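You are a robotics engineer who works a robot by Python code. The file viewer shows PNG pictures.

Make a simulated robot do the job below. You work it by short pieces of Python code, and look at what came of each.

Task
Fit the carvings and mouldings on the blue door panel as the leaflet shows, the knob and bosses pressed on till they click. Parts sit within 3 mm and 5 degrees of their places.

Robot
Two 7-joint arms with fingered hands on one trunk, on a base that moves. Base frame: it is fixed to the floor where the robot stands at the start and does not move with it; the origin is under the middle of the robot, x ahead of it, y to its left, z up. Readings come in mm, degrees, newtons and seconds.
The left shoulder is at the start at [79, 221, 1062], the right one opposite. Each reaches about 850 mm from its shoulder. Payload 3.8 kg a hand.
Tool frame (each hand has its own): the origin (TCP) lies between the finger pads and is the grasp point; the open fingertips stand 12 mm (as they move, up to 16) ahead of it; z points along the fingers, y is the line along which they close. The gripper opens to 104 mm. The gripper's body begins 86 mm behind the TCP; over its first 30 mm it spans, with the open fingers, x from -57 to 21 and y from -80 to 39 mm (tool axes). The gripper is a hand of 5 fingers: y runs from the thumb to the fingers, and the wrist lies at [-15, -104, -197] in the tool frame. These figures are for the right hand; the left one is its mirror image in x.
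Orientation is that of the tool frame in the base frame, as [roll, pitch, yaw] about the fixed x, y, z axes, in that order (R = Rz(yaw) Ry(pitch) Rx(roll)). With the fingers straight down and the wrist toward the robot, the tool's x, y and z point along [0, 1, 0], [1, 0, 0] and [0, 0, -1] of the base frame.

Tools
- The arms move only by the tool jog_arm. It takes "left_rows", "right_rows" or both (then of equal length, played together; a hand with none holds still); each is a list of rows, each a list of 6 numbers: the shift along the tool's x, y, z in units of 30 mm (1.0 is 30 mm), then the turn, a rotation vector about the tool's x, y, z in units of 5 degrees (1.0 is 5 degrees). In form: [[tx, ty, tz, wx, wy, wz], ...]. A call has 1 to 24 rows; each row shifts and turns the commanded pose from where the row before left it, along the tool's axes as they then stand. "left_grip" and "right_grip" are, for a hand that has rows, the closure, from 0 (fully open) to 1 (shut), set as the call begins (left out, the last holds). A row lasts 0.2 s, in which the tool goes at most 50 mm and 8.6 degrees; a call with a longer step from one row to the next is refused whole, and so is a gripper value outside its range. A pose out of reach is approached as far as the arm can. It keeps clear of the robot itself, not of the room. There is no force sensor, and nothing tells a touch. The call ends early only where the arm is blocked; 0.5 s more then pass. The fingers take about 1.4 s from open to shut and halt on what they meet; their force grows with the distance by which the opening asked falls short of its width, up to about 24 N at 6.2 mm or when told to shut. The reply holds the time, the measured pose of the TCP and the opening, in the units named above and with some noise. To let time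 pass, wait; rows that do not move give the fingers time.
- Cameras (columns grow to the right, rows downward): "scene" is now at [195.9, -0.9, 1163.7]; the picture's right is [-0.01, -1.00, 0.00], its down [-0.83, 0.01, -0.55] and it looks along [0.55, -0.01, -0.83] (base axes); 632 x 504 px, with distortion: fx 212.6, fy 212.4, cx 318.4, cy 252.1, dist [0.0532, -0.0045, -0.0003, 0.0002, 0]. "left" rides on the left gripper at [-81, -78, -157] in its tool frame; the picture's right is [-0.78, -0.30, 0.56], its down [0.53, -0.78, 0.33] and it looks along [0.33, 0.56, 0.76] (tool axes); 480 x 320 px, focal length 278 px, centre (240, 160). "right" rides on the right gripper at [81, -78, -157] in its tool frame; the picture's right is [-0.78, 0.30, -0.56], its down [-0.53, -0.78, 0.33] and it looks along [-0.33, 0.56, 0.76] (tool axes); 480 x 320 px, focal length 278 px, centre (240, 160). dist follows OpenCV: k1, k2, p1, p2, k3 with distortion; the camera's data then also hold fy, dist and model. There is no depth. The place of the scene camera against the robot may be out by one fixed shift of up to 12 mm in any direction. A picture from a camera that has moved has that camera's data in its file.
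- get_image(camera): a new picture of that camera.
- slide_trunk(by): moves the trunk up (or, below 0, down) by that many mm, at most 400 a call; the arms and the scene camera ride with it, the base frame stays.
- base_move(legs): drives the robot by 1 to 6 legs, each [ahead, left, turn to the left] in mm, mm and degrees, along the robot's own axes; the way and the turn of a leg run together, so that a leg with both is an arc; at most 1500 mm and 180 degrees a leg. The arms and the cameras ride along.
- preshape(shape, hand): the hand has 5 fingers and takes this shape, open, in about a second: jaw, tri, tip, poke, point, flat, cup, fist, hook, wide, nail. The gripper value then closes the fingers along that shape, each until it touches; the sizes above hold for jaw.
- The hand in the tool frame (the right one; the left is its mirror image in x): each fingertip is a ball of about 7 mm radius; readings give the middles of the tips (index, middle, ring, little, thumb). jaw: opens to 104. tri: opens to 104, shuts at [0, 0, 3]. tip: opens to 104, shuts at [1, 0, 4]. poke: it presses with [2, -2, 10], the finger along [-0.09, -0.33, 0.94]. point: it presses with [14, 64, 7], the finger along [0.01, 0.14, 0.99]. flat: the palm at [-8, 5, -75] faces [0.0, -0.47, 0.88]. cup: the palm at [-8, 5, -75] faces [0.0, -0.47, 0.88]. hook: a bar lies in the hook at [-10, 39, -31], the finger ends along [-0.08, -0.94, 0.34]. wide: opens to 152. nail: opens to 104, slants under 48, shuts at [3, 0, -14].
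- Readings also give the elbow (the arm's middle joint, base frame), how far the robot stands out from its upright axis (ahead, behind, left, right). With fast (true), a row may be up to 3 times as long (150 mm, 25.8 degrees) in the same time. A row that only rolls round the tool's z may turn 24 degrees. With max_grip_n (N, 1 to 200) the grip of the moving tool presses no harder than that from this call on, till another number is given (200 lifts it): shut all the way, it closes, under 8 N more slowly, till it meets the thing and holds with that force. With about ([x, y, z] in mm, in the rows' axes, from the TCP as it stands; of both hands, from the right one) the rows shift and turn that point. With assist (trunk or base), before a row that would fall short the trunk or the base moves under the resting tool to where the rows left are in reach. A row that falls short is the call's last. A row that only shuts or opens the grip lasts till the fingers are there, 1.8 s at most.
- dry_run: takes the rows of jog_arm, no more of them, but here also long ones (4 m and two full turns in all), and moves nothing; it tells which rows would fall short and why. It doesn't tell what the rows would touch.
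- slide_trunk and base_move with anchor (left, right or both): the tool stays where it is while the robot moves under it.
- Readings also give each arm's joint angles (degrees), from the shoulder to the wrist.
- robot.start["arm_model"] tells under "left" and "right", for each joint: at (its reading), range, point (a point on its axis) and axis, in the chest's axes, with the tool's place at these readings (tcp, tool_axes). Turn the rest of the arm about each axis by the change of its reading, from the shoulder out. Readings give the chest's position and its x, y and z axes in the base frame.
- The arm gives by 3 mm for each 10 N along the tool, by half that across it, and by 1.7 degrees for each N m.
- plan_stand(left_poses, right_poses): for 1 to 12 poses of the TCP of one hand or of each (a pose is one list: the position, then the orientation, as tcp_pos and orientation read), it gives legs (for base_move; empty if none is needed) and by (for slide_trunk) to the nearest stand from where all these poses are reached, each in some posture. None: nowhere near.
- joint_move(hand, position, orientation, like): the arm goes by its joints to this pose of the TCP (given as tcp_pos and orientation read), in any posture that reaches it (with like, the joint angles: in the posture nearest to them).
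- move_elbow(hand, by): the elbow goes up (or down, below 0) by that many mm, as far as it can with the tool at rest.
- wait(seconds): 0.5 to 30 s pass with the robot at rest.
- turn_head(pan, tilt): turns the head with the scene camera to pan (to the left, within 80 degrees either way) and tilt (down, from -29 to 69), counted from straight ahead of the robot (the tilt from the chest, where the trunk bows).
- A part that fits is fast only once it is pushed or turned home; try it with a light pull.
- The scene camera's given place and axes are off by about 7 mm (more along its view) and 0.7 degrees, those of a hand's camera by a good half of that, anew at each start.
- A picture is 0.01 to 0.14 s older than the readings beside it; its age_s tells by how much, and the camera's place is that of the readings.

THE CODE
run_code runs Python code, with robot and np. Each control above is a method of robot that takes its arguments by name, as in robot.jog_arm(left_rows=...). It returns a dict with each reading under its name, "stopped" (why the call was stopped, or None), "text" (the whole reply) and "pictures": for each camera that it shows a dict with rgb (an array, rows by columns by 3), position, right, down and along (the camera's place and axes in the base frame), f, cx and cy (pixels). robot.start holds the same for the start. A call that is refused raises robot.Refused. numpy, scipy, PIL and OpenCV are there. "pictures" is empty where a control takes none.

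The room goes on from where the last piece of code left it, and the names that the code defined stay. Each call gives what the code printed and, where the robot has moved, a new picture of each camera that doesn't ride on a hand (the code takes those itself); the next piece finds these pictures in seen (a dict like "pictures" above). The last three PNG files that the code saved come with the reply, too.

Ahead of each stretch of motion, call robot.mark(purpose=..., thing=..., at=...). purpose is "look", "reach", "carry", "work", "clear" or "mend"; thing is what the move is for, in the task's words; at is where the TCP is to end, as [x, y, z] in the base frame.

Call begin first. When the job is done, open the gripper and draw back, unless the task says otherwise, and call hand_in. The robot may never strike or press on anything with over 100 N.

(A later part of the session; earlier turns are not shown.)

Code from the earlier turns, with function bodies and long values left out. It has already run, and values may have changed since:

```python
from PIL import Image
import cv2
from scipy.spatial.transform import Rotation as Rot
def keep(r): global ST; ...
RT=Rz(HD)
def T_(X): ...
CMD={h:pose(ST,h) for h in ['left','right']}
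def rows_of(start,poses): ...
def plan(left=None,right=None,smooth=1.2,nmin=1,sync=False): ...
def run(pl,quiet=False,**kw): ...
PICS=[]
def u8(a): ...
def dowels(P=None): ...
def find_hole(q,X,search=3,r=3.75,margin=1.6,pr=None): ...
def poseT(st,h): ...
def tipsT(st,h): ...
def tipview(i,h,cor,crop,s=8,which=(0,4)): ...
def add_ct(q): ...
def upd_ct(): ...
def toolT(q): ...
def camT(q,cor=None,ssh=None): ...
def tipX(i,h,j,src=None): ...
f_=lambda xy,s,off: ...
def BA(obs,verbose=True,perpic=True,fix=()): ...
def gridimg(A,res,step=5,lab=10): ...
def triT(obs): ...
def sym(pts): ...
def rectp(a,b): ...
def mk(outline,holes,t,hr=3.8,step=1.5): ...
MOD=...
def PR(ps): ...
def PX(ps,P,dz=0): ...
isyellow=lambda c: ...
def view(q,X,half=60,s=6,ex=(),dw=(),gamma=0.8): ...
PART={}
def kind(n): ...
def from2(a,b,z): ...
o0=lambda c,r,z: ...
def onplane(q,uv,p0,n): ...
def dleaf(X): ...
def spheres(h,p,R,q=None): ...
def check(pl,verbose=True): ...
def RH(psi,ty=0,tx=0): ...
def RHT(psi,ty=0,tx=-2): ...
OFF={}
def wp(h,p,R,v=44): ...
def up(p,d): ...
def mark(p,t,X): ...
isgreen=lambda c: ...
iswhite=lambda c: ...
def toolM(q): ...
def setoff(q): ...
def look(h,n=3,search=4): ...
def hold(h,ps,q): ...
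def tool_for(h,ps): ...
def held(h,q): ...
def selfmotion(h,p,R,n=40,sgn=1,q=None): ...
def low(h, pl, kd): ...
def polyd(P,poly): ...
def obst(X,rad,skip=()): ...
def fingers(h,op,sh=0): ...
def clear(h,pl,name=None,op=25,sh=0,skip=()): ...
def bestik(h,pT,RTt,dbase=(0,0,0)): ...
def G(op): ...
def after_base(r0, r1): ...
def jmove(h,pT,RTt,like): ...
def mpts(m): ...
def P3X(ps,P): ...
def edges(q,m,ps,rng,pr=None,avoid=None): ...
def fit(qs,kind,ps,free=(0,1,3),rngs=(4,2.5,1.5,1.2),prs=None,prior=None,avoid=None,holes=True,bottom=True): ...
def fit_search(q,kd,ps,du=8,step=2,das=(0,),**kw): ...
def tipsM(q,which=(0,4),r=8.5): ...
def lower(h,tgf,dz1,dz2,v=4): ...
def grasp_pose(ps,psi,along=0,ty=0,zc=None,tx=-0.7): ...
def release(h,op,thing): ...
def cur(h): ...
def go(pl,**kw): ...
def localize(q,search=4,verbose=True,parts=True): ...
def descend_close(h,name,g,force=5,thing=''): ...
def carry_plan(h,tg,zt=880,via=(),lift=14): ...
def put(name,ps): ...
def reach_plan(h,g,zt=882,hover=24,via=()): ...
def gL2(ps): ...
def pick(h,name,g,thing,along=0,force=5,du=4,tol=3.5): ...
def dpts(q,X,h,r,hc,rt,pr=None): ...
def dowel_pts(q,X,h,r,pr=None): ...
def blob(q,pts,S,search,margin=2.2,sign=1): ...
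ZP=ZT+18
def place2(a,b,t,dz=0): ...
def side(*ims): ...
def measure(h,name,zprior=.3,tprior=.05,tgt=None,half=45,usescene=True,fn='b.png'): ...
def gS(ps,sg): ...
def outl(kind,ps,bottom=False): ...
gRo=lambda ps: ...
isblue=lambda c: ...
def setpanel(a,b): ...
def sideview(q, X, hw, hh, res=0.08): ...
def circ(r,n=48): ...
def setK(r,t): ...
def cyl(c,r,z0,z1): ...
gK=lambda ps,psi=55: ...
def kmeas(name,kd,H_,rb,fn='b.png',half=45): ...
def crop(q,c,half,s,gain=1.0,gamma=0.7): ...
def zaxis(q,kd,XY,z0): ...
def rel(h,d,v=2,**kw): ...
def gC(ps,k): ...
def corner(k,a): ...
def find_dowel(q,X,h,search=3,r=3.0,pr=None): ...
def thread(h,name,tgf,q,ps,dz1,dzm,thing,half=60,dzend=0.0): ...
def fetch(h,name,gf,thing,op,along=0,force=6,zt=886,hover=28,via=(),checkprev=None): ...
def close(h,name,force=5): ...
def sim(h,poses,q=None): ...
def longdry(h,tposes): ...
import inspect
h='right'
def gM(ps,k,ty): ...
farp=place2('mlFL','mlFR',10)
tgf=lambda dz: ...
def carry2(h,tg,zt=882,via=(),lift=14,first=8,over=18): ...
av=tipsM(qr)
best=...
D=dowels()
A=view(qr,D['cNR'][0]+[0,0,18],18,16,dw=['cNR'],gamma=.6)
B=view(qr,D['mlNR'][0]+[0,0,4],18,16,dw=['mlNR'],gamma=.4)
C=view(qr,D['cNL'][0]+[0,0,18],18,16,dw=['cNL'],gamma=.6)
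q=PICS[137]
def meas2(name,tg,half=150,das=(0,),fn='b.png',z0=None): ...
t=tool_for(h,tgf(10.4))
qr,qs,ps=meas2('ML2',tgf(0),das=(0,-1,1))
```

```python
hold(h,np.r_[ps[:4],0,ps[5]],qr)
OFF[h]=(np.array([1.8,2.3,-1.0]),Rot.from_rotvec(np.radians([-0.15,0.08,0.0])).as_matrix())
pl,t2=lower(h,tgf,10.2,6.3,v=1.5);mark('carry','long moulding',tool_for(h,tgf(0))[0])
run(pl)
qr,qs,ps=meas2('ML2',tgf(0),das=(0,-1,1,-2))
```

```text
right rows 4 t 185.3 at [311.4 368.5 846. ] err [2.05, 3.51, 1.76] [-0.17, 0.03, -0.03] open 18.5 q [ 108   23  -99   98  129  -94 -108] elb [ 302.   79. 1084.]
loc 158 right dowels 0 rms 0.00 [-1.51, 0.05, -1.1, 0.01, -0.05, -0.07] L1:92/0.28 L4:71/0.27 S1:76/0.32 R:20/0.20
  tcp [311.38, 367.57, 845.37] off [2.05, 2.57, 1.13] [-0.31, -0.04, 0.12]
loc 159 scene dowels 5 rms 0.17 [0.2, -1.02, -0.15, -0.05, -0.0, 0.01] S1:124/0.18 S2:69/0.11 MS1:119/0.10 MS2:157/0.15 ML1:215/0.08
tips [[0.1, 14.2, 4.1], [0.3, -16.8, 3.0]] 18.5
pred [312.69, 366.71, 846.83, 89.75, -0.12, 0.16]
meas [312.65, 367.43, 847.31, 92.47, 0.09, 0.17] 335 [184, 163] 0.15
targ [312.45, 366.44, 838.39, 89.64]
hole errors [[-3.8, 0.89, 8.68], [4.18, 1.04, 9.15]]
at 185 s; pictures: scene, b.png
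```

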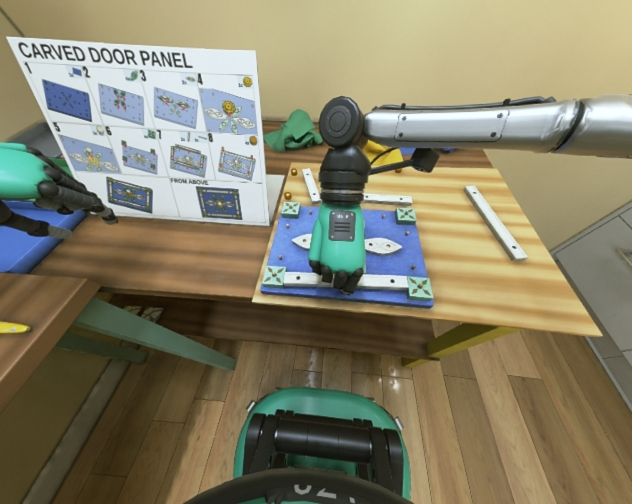

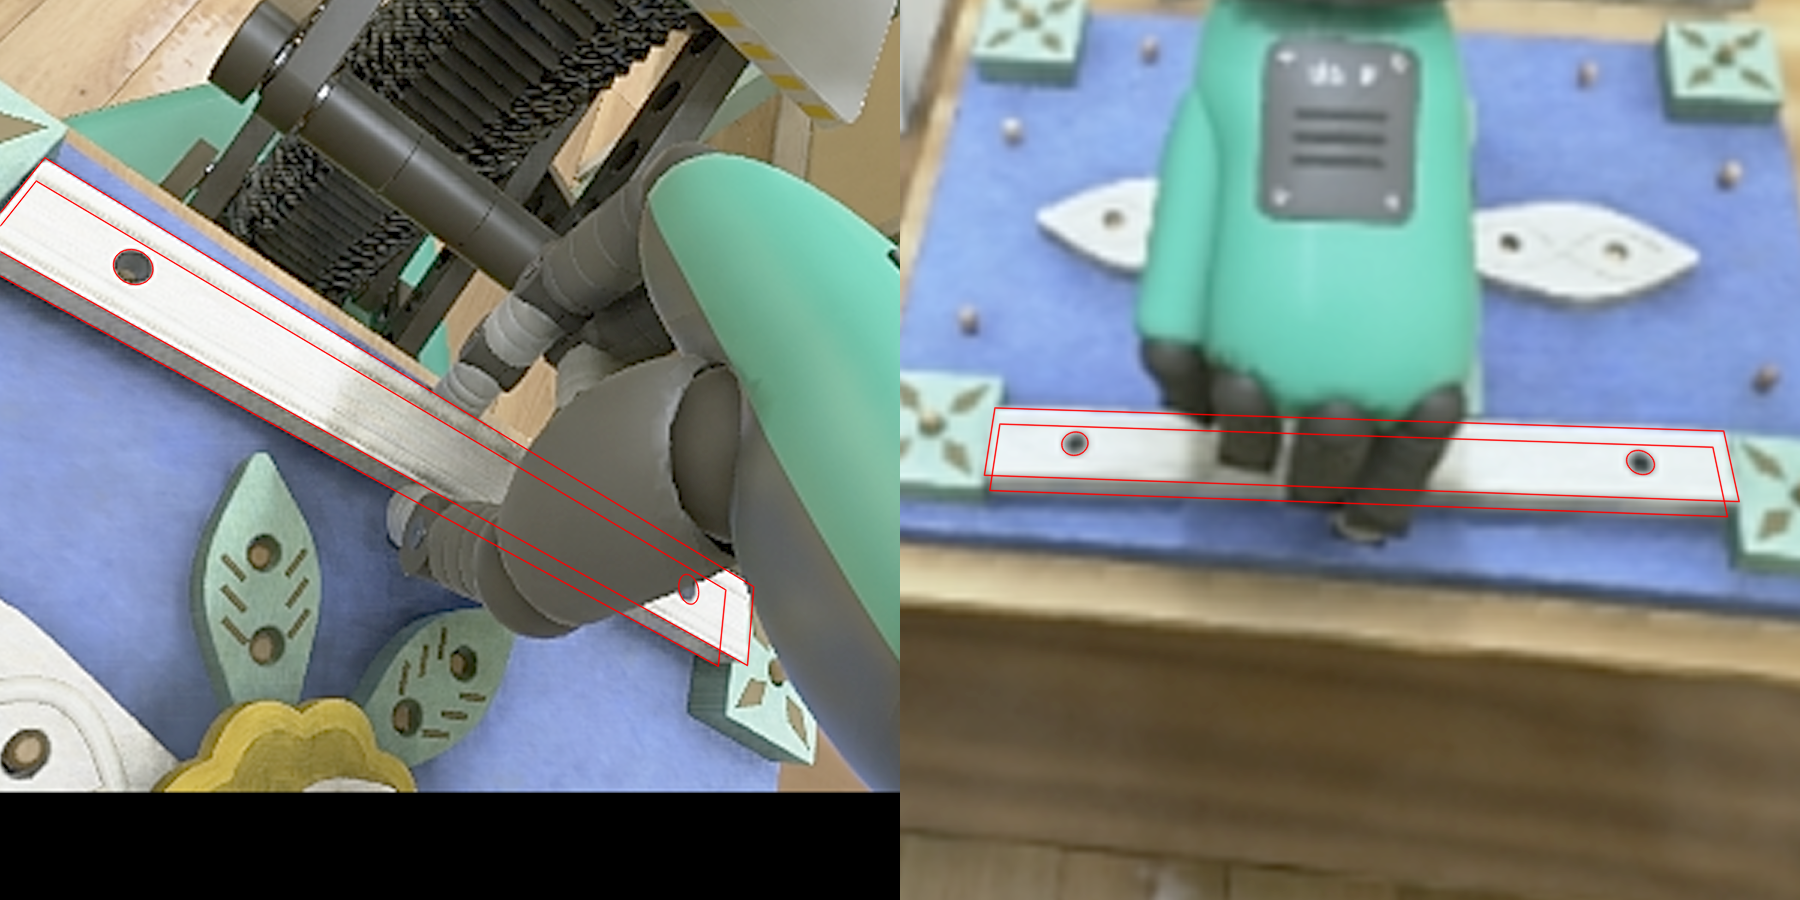

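```python
D=dowels()
A=view(qr,P3X(ps,np.array([[-80.7,0,-3.]]))[0],16,18,outl('ML',ps,True)+[P3X(ps,np.c_[circ(3.8)+[-80.7,0],np.full(48,-10)])],dw=['mlNR'],gamma=.4)
A0=view(qr,P3X(ps,np.array([[-80.7,0,-3.]]))[0],16,18,gamma=.4)
side(A,A0).save('a.png')
for q in PICS[146:]:
    if q['cam']=='right': print(q['id'],q['st']['t'],q['st']['right_opening'],np.array(q['st']['right_fingertips'])[[0,4]].tolist())
print(ST['text'])
ims=[view(PICS[i],toolM(PICS[i])[0],60,4,gamma=.6) for i in (150,152,156,158)]
x0,y0=195,170
ims=[cv2.resize(u8(255*(PICS[i]['rgb'][y0:y0+100,x0:x0+100]/255.)**.6),None,fx=5,fy=5,interpolation=cv2.INTER_CUBIC) for i in (150,152,156,158)]
side(*ims).save('b.png')
```

```text
146 174.9 41.7 [[0.2, 27.5, 4.5], [0.2, -26.5, 2.5]]
147 176.6 19.3 [[0.1, 15.0, 5.1], [0.4, -17.8, 3.0]]
148 180.0 17.8 [[0.8, 15.1, 4.0], [0.4, -17.8, 3.0]]
150 181.3 17.9 [[0.8, 15.1, 4.0], [0.4, -17.8, 3.0]]
152 182.5 20.4 [[0.1, 14.2, 4.1], [1.7, -17.0, 2.1]]
154 183.4 19.6 [[0.1, 14.2, 4.1], [1.2, -18.0, 3.0]]
156 184.4 19.6 [[0.1, 14.2, 4.1], [1.2, -18.0, 3.0]]
158 185.3 18.5 [[0.1, 14.2, 4.1], [0.3, -16.8, 3.0]]
t: 185.3
left_tcp_pos: [570.6, 599.0, 932.0]
left_orientation: [177.9, -12.0, 11.0]
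left_opening: 42.7
left_shape: tip
left_fingertips: [[-0.3, 28.3, 4.2], [7.5, -4.2, -46.9], [25.4, -7.4, -56.1], [37.5, -8.0, -62.3], [-0.8, -29.1, 2.9]]
left_joint angles: [66.8, 122.5, -54.2, 127.3, 136.1, -50.2, -66.1]
left_elbow: [227.9, 842.4, 1164.0]
right_tcp_pos: [419.9, 237.6, 846.0]
right_orientation: [179.0, 0.1, -109.2]
right_opening: 18.5
right_shape: tip
right_fingertips: [[0.1, 14.2, 4.1], [-9.2, -1.8, -58.8], [-25.0, -4.7, -65.2], [-37.7, -5.2, -71.3], [0.3, -16.8, 3.0]]
right_joint angles: [108.2, 23.1, -99.3, 97.8, 129.4, -93.8, -108.2]
right_elbow: [310.8, -31.0, 1083.7]
right joints allow a turn about the tool's z of: [250.0, -90.0]
trunk travel left (down, up): [-154.0, 302.0]
robot x, y, heading: [86.0, 381.2, -20.1]
stands out: [532.0, 340.0, 546.0, 373.0]
chest position: [119.1, 368.8, 1076.4]
chest axes: [[0.9122, -0.3352, -0.2356], [0.3449, 0.9386, -0.0001], [0.2212, -0.0812, 0.9718]]
head pan, tilt: [5.0, 42.0]
at 185 s; pictures: a.png, b.png
```

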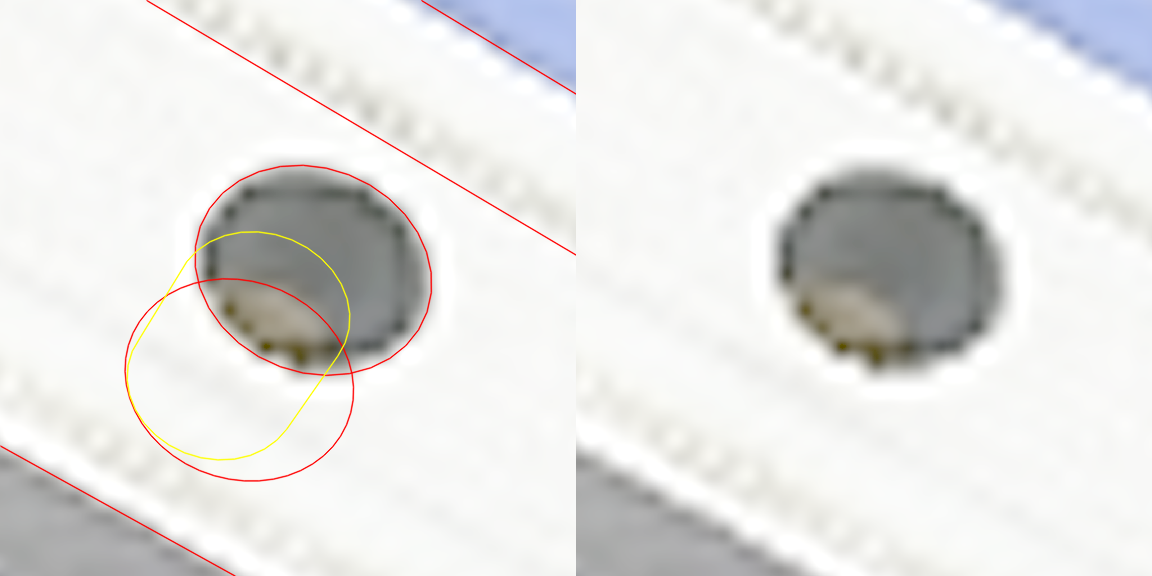

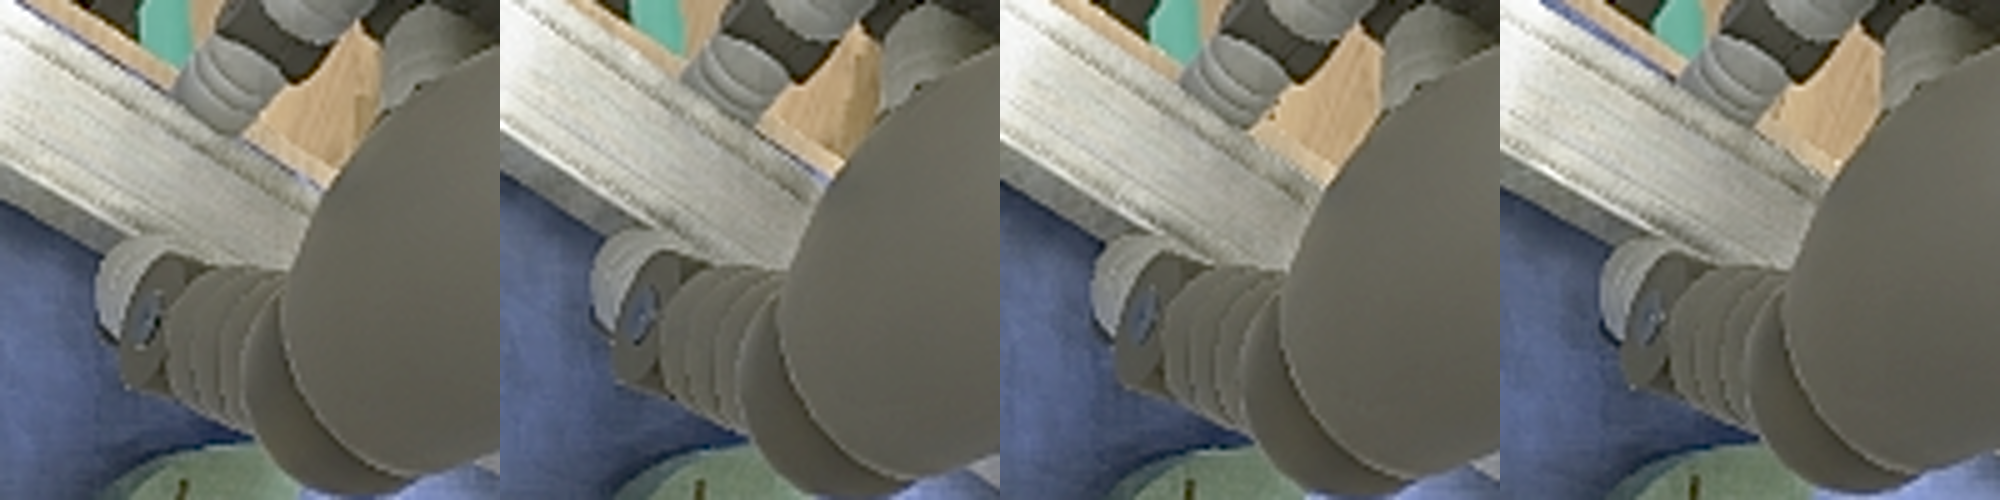

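```python
hold(h,np.r_[ps[:4],0,ps[5]],qr)
OFF[h]=(np.array([1.9,2.45,-1.0]),Rot.from_rotvec(np.radians([-0.15,0.05,0.05])).as_matrix())
t0=tool_for(h,np.r_[ps[:2],ZP+10+8.4,ps[3]]);t1=tool_for(h,tgf(8.3))
mark('mend','long moulding',t1[0])
pl=plan(right=[wp(h,*t0,1.5),wp(h,*t1,0.5)],smooth=0.5,nmin=4);print(np.round(rows_of(CMD[h],pl[h]),3))
run(pl)
qr,qs,ps=meas2('ML2',tgf(0),das=(0,-1,1,2,-2))
```

```text
[[-0.  -0.  -0.   0.   0.  -0. ]
 [ 0.  -0.  -0.   0.  -0.   0.1]
 [ 0.   0.   0.   0.  -0.   0.3]
 [ 0.   0.   0.   0.  -0.   0.2]]
right rows 4 t 186.4 at [311.5 367.  845.2] err [2.25, 2.78, -0.56] [-0.17, 0.12, 0.24] open 18.7 q [ 108   24  -99   99  130  -93 -106] elb [ 299.   75. 1086.]
loc 160 right dowels 0 rms 0.00 [-0.88, 0.43, -0.77, 0.0, -0.06, -0.03] L1:93/0.27 L4:68/0.26 S1:71/0.25
  tcp [311.16, 366.29, 845.86] off [1.87, 2.09, 0.1] [-0.25, 0.06, 0.27]
loc 161 scene dowels 5 rms 0.17 [0.23, -1.04, -0.13, -0.05, -0.0, 0.0] S1:120/0.17 S2:71/0.12 MS1:119/0.09 MS2:144/0.16 ML1:215/0.09
tips [[0.1, 14.2, 4.1], [-1.4, -17.3, 3.4]] 18.7
pred [312.42, 366.09, 847.8, 89.85, 0.01, 0.1]
meas [312.42, 366.32, 847.52, 92.34, -0.01, -0.07] 335 [173, 168] 0.15
targ [312.45, 366.44, 838.39, 89.64]
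hole errors [[-3.83, -0.17, 9.23], [3.78, -0.04, 9.04]]
at 186 s; pictures: scene, b.png
```

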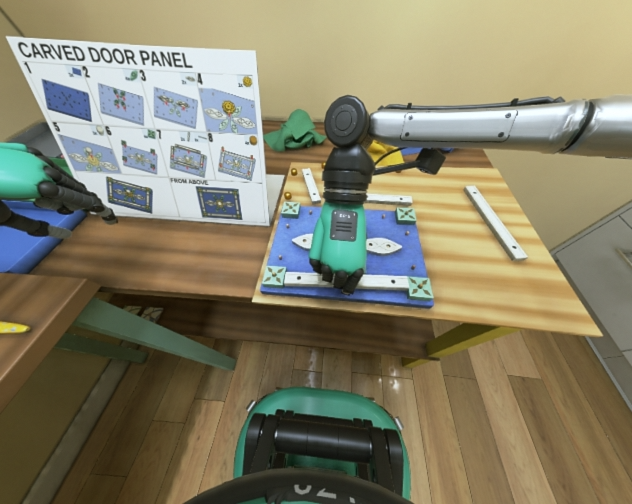

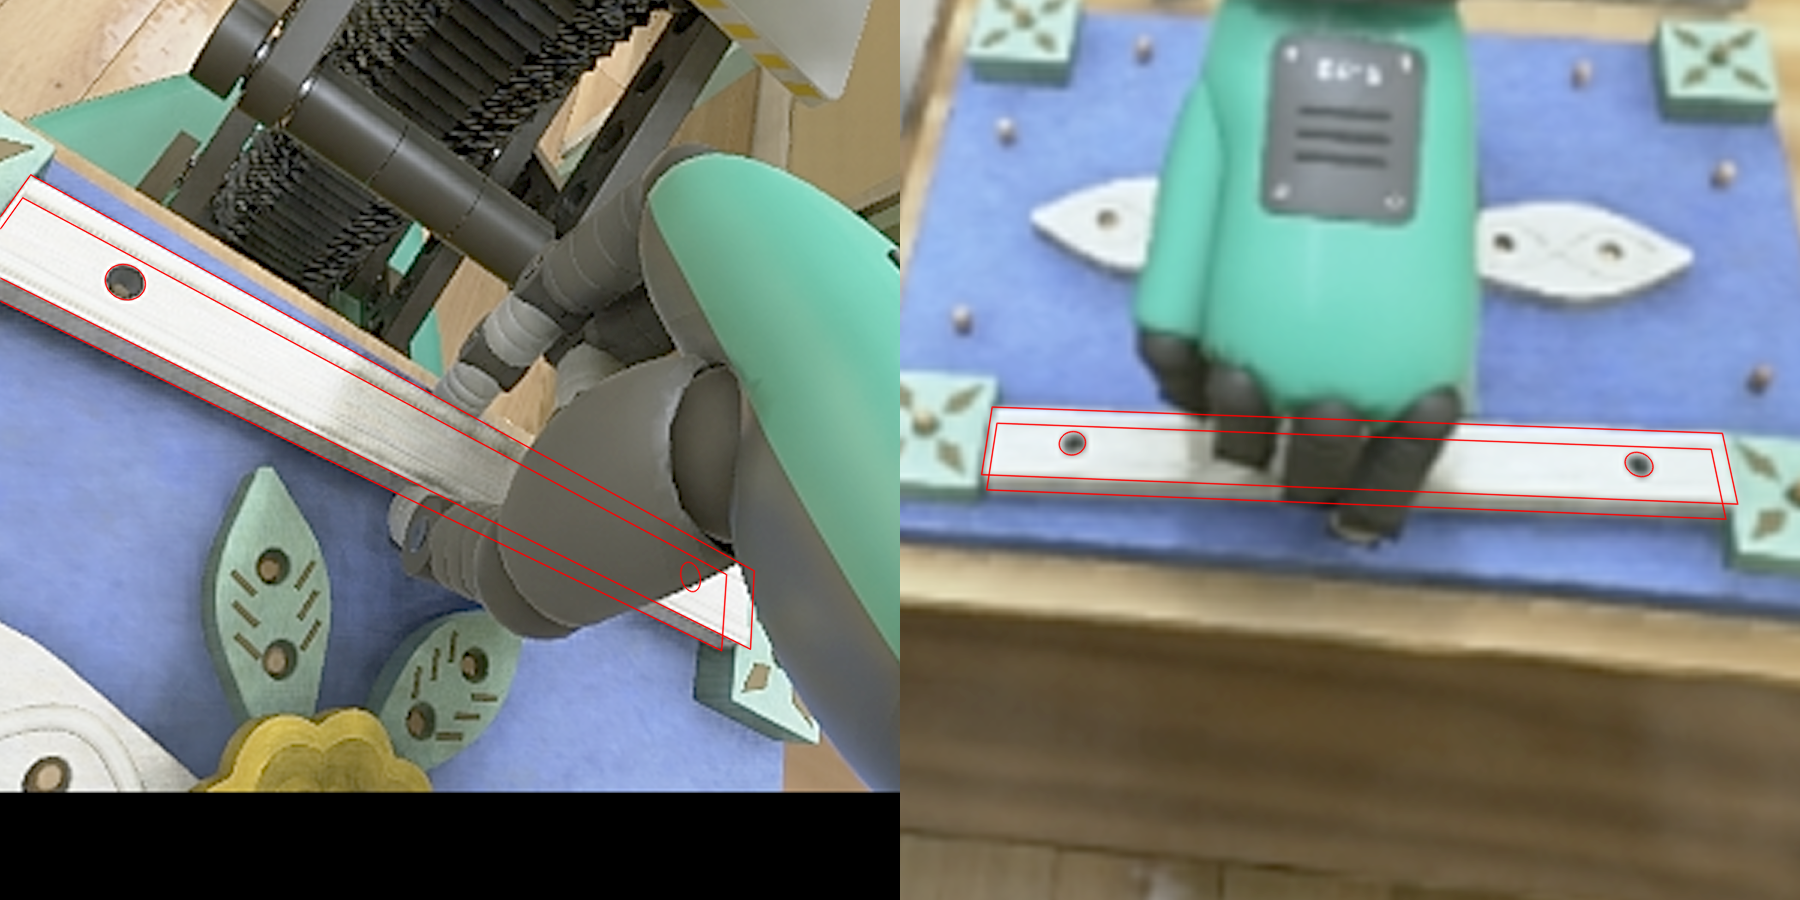

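```python
p,R=CMD[h]
mark('mend','long moulding',T_(p)+[-4.2,0.1,-1.2])
pl=plan(right=[(p+RT@np.array([-4.0,0.1,-0.1]),R,1.2),(p+RT@np.array([-4.2,0.1,-1.2]),R,1.0)],smooth=0.5)
run(pl)
qr,qs,ps=meas2('ML2',tgf(0),das=(2.5,1.5,0,3.5))
```

```text
right rows 5 t 187.6 at [307.  365.1 845.1] err [1.92, 0.79, 0.54] [-0.17, 0.02, 0.24] open 19.0 q [ 108   25  -99  100  129  -92 -106] elb [ 299.   72. 1086.]
loc 162 right dowels 0 rms 0.00 [-0.54, 0.34, -0.38, 0.01, -0.03, -0.02] L1:92/0.28 L4:69/0.30 S1:58/0.24
  tcp [307.34, 366.17, 844.83] off [2.26, 1.87, 0.27] [-0.18, 0.01, 0.25]
loc 163 scene dowels 6 rms 0.18 [0.22, -0.9, -0.25, -0.04, -0.01, 0.02] S1:121/0.15 S2:73/0.10 MS1:119/0.09 MS2:156/0.16 ML1:216/0.09
tips [[0.1, 14.2, 4.1], [-0.5, -18.1, 3.5]] 19.0
pred [308.6, 365.97, 846.77, 89.84, -0.04, 0.03]
meas [308.55, 365.82, 846.42, 91.68, -1.24, -0.27] 335 [176, 163] 0.14
targ [312.45, 366.44, 838.39, 89.64]
hole errors [[-6.56, -0.6, 8.42], [-0.8, -0.53, 7.65]]
at 188 s; pictures: scene, b.png
```

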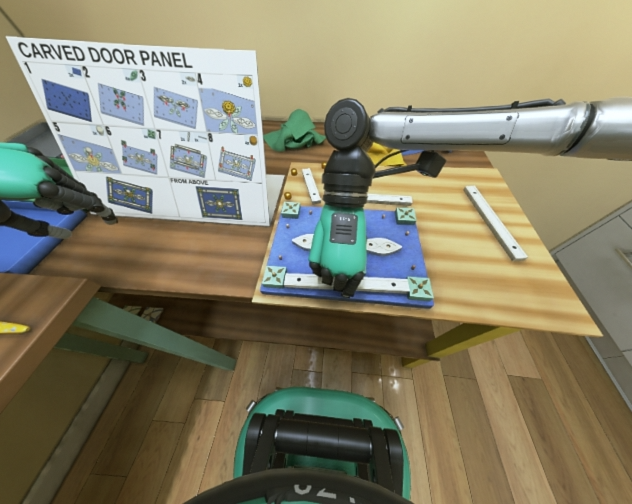

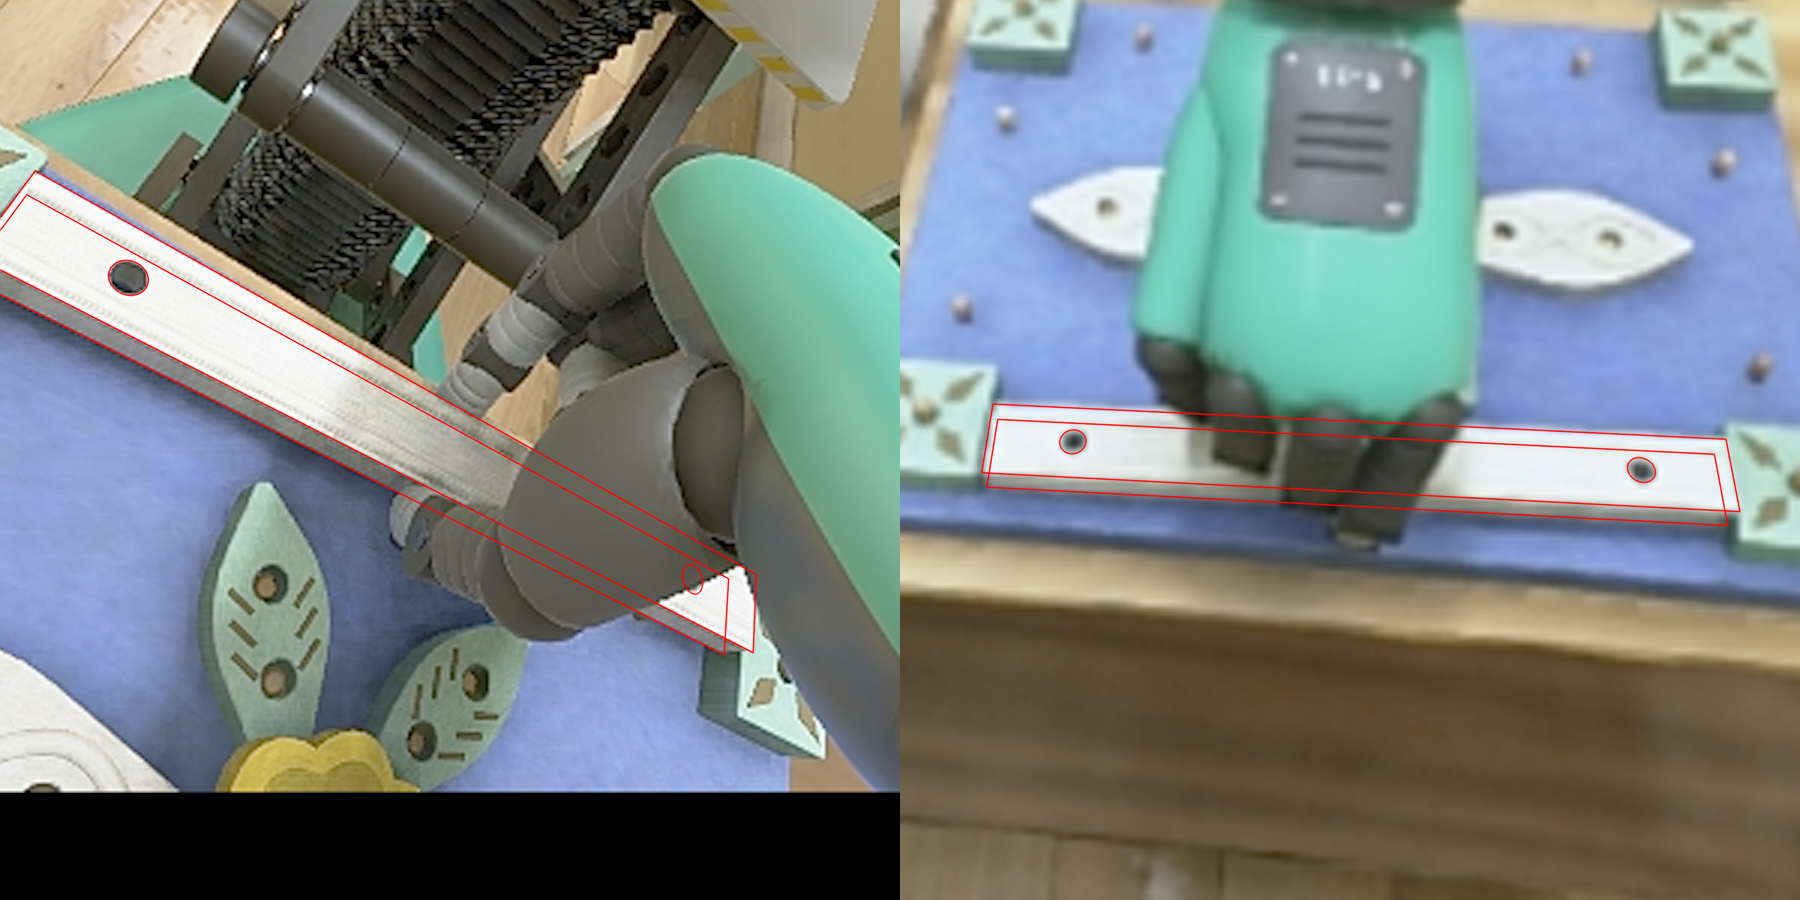

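```python
p,R=CMD[h]
pl=plan(right=[(p+RT@np.array([0.5,0.55,-0.3]),R,0.8),(p+RT@np.array([0.5,0.55,-1.6]),R,1.0)],smooth=0.5)
run(pl)
qr,qs,ps=meas2('ML2',tgf(0),das=(2,1,0,3))
```

```text
right rows 3 t 188.5 at [308.4 367.2 842.3] err [2.78, 2.34, -0.66] [-0.27, 0.12, 0.24] open 19.0 q [ 108   24  -99   99  129  -92 -106] elb [ 304.   77. 1081.]
loc 164 right dowels 0 rms 0.00 [-0.18, 0.44, -0.99, -0.01, -0.02, -0.02] L1:92/0.29 L4:69/0.27 S1:59/0.25
  tcp [307.54, 367.14, 842.25] off [1.96, 2.29, -0.71] [-0.29, 0.2, 0.33]
loc 165 scene dowels 5 rms 0.16 [0.14, -0.99, -0.14, -0.05, 0.0, -0.0] S1:122/0.17 S2:76/0.12 MS1:119/0.09 MS2:160/0.15 ML1:215/0.09
tips [[0.1, 14.2, 4.1], [0.2, -16.6, 2.5]] 19.0
pred [308.81, 366.94, 844.18, 89.91, 0.15, 0.14]
meas [308.19, 366.58, 843.85, 92.16, -2.49, -2.43] 330 [166, 166] 0.17
targ [312.45, 366.44, 838.39, 89.64]
hole errors [[-7.46, 0.45, 8.9], [-0.22, 0.71, 2.06]]
at 189 s; pictures: scene, b.png
```

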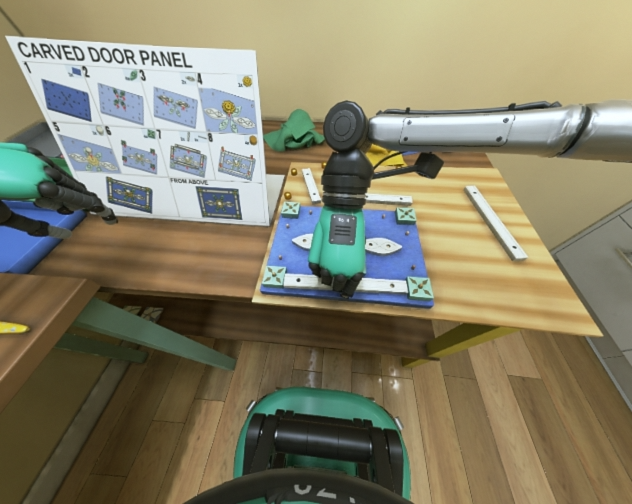

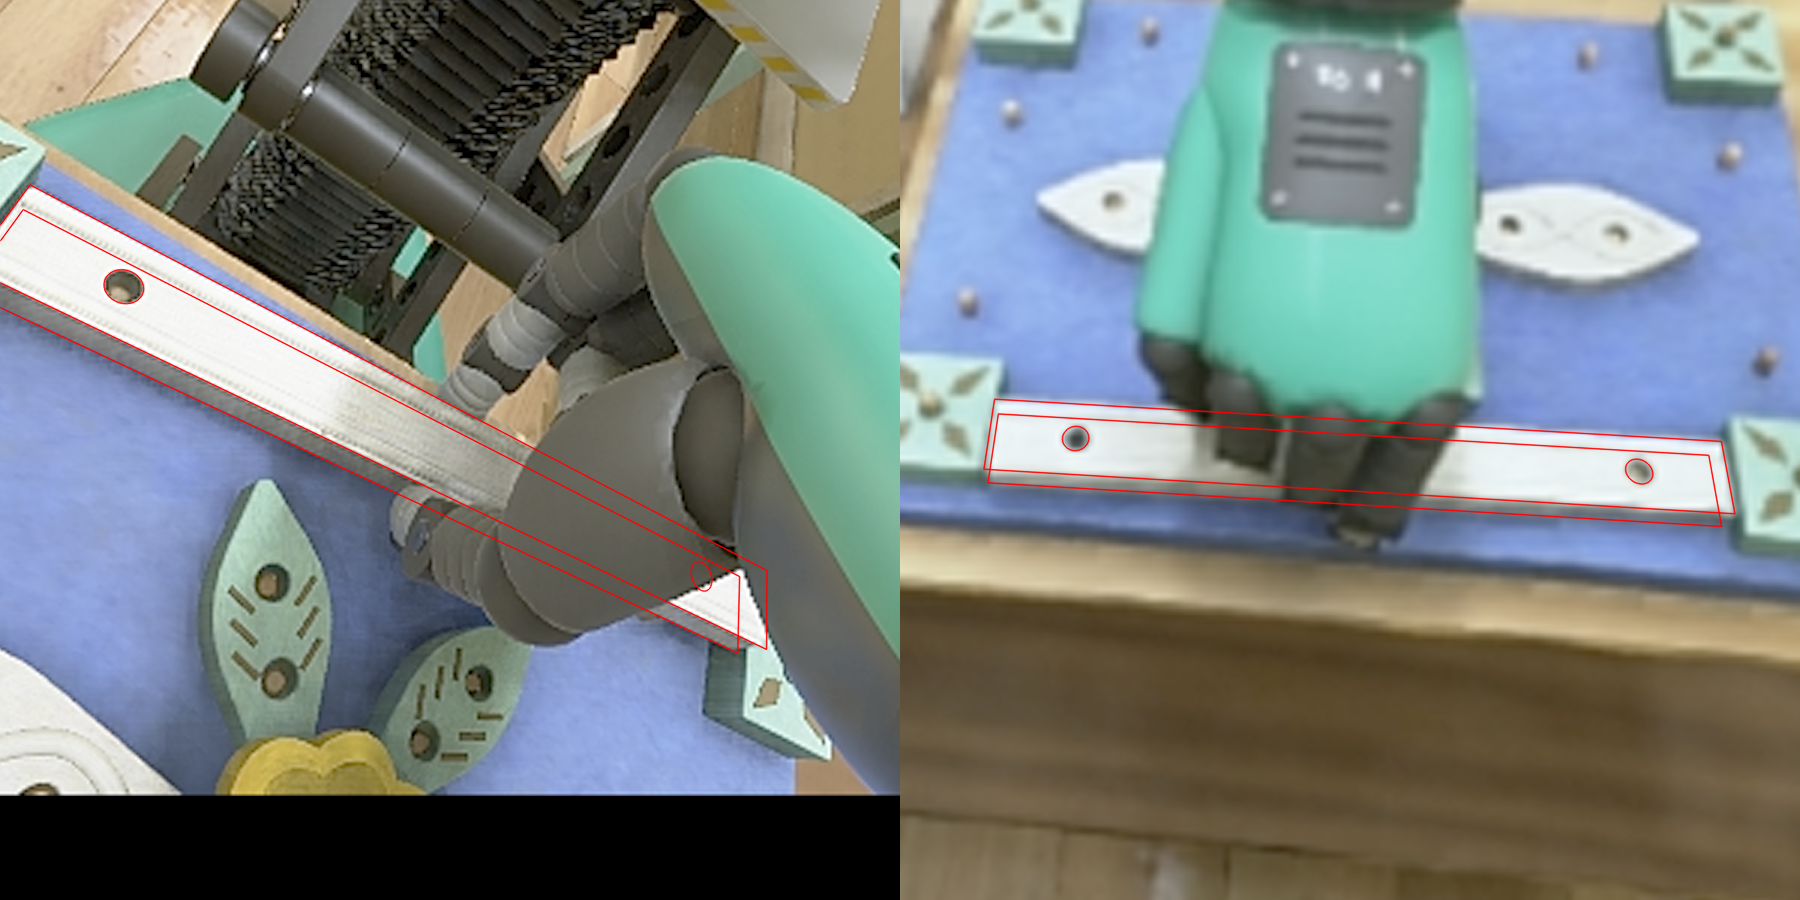

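```python
p,R=CMD[h]
mark('mend','long moulding',T_(p)+[3.8,-0.3,-1.5])
pl=plan(right=[(p+RT@np.array([3.8,-0.3,0]),R,1.3),(p+RT@np.array([3.8,-0.3,-1.6]),R,1.0)],smooth=0.5)
run(pl)
qr,qs,ps=meas2('ML2',tgf(0),das=(0,1,-1))
```

```text
right rows 6 t 190.0 at [311.7 366.4 840.1] err [2.35, 1.87, -1.26] [-0.17, 0.12, 0.24] open 19.2 q [ 107   24  -99   98  129  -92 -106] elb [ 302.   77. 1082.]
loc 166 right dowels 0 rms 0.00 [0.04, 1.41, -0.08, -0.0, -0.04, -0.07] L1:91/0.35 L4:59/0.25 S1:70/0.25
  tcp [311.25, 366.85, 840.18] off [1.86, 2.3, -1.18] [-0.21, 0.06, 0.32]
loc 167 scene dowels 5 rms 0.15 [0.36, -0.87, -0.28, -0.03, -0.02, 0.0] L1:15/0.25 S1:123/0.16 S2:72/0.12 MS1:119/0.09 MS2:160/0.17 ML1:216/0.10
tips [[0.1, 14.2, 4.1], [1.4, -16.6, 2.2]] 19.2
pred [312.51, 366.65, 842.11, 89.91, 0.01, 0.06]
meas [311.69, 366.12, 841.54, 89.66, -2.64, -1.22] 321 [161, 165] 0.16
targ [312.45, 366.44, 838.39, 89.64]
hole errors [[-0.36, -0.13, 4.88], [-0.22, -0.1, 1.45]]
at 190 s; pictures: scene, b.png
```

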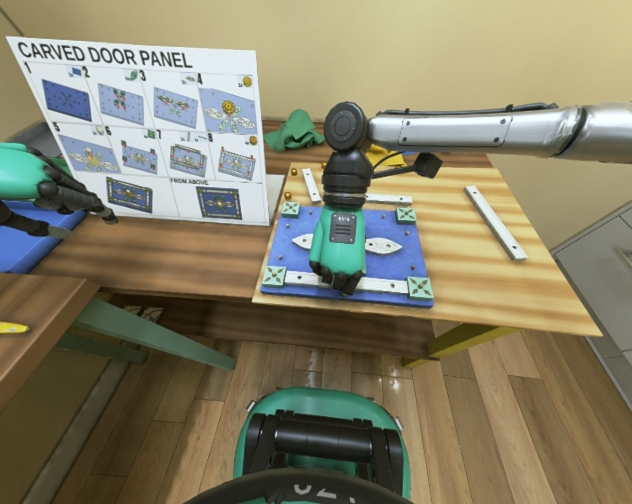

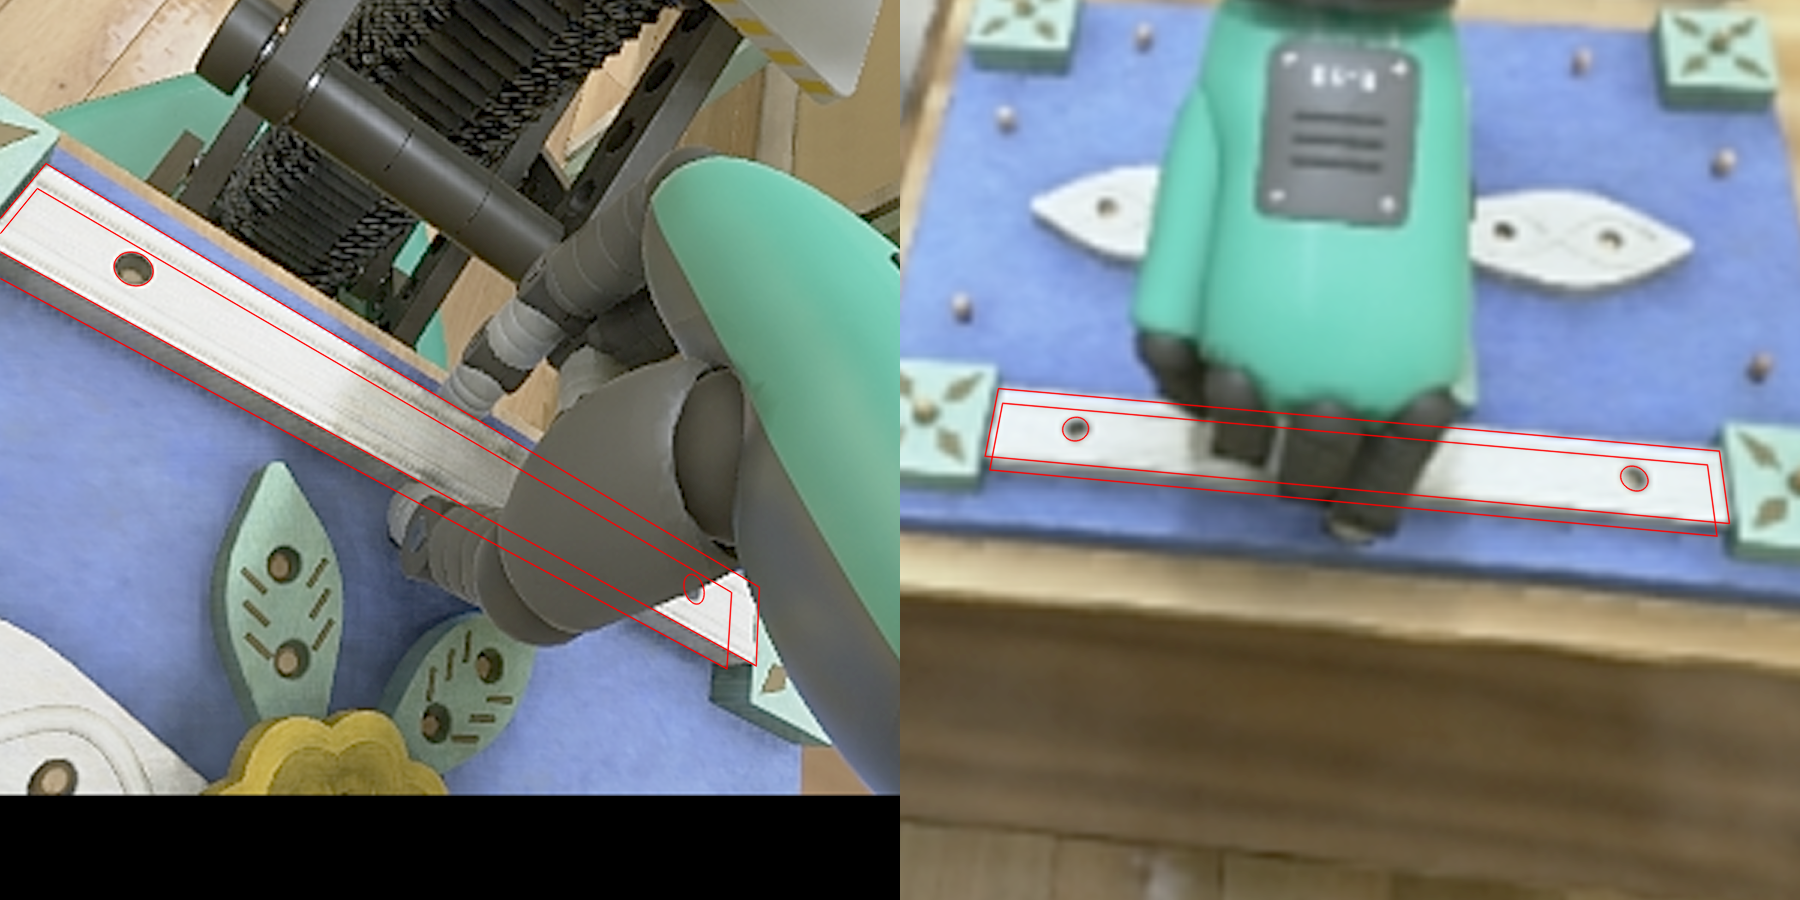

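```python
put('ML2',tgf(0));release(h,34,'long moulding')
def seat(name,half=150,fn='b.png'):
    q=look(h);s=look('scene');kd=kind(name)
    p_,inf=fit([q,s],kd,np.r_[PART[name],0,0],free=range(6),rngs=(4,3,2,1.5,1.2),prior=[.01,.01,.1,.01,.05,.02],avoid=tipsM(q))
    print('seat',p_.round(2).tolist(),inf['n'],inf['per'],inf['rms'],'targ',PART[name].round(2).tolist())
    side(view(q,p_[:3],half,3,outl(kd,p_,True),gamma=.6),view(s,p_[:3],75,6,outl(kd,p_,True),gamma=.7)).save(fn);return q,s,p_
qr,qs,ps=seat('ML2')
```

```text
open 33.8 191.5
loc 168 right dowels 0 rms 0.00 [-0.0, 1.35, -0.11, -0.02, -0.03, -0.05] L1:92/0.29 L4:47/0.15 S1:71/0.30
  tcp [311.21, 366.78, 840.36] off [1.82, 2.24, -1.0] [-0.22, 0.04, 0.25]
loc 169 scene dowels 5 rms 0.16 [0.32, -0.88, -0.24, -0.03, -0.02, -0.0] L1:15/0.29 S1:123/0.15 S2:72/0.12 MS1:119/0.11 MS2:159/0.16 ML1:215/0.09
seat [312.0, 366.27, 838.2, 89.62, 0.03, 0.02] 304 [151, 157] 0.15 targ [312.45, 366.44, 838.39, 89.64]
at 192 s; pictures: scene, b.png
```

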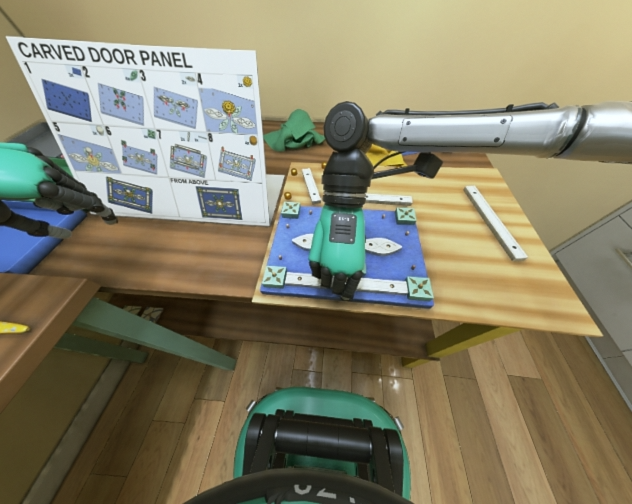

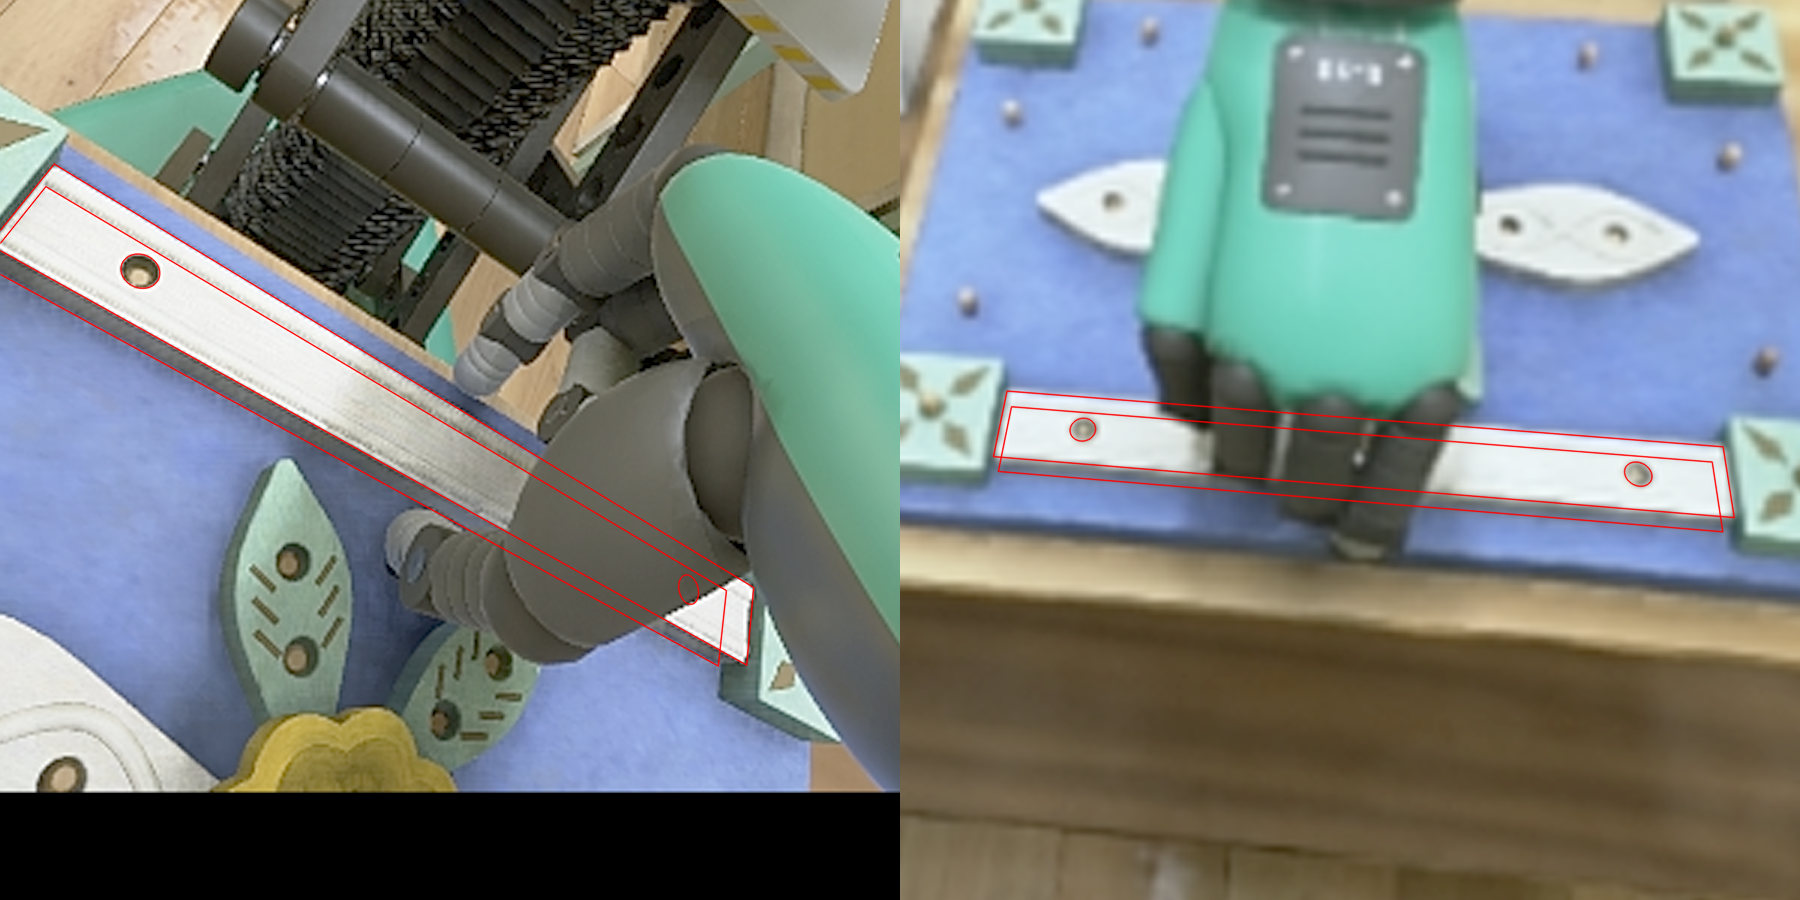

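```python
PART['ML2']=ps[:4].copy()
rp=place2('msFR','msNR',10);lp=place2('msFL','msNL',10);print(rp,lp)
g=gM(PART['ML1'],1,0)
for psi in (90,-90):
    e=grasp_pose(farp,farp[3]+psi,0,0,zc=ZP+8.8);g2=gM(PART['MS2'],1 if psi>0 else -1,0);e2=grasp_pose(rp,rp[3]+90,0,0,zc=ZP+8.8)
    print('psi',psi);longdry(h,[(up(cur(h)[0],40),cur(h)[1]),(up(g[0],50),g[1]),(g[0],g[1]),(up(g[0],50),g[1]),(up(e[0],40),e[1]),(e[0],e[1]),(up(g2[0],50),g2[1]),(g2[0],g2[1]),(up(e2[0],40),e2[1])])
```

```text
[396.6 240.9 838.4  -0.4] [398.2 490.9 838.4  -0.4]
psi 90
right hand would fall short: row 7, 8, 9 (row 7: joint 3, 5, 6 at its end (1 is at the shoulder); short by 67.0 mm and 1.0 degrees; another posture of the arm reaches the last pose; with assist the robot looks for a place from which the rows are in reach)
    ([108, 41, -94, 99, 130, -95, -100], 0, 20, [262, -3, 1082])
    ([104, 56, -89, 86, 128, -94, -94], 0, 21, [212, -58, 1067])
    ([95, 57, -80, 64, 123, -91, -91], 0, 24, [204, -64, 1046])
    ([102, 49, -87, 66, 126, -97, -97], 0, 18, [238, -34, 1064])
    ([110, 28, -101, 60, 133, -103, -115], 0, 12, [294, 57, 1092])
    ([112, 0, -111, 41, 136, -111, -138], 0, 4, [314, 195, 1097])
    ([107, -1, -120, 21, 134, -113, -156], 28, 2, [315, 196, 1069])
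    ([105, 24, -100, 55, 130, -101, -116], 0, 14, [302, 76, 1071])
    ([94, 49, -79, 90, 120, -84, -75], 0, 31, [236, -34, 1038])
    ([85, 65, -67, 114, 111, -70, -45], 0, 30, [166, -88, 1032])
psi -90
every row is in reach
    ([108, 42, -94, 98, 130, -95, -99], 0, 20, [258, -9, 1081])
    ([103, 57, -88, 83, 127, -94, -94], 0, 21, [208, -61, 1066])
    ([93, 57, -79, 64, 122, -91, -92], 0, 24, [204, -63, 1040])
    ([87, 65, -68, 92, 111, -70, -48], 0, 45, [169, -86, 1035])
    ([89, 60, -73, 114, 75, -61, 18], 0, 30, [190, -73, 1034])
    ([100, 36, -84, 114, 52, -84, 75], 0, 30, [276, 18, 1052])
    ([99, 42, -87, 103, 52, -74, 67], 0, 41, [258, -8, 1048])
    ([92, 55, -82, 113, 63, -59, 36], 0, 31, [210, -57, 1033])
    ([88, 64, -74, 115, 93, -58, -13], 0, 29, [173, -84, 1034])
    ([83, 65, -65, 114, 111, -71, -44], 0, 30, [166, -87, 1026])
at 192 s; pictures: scene
```

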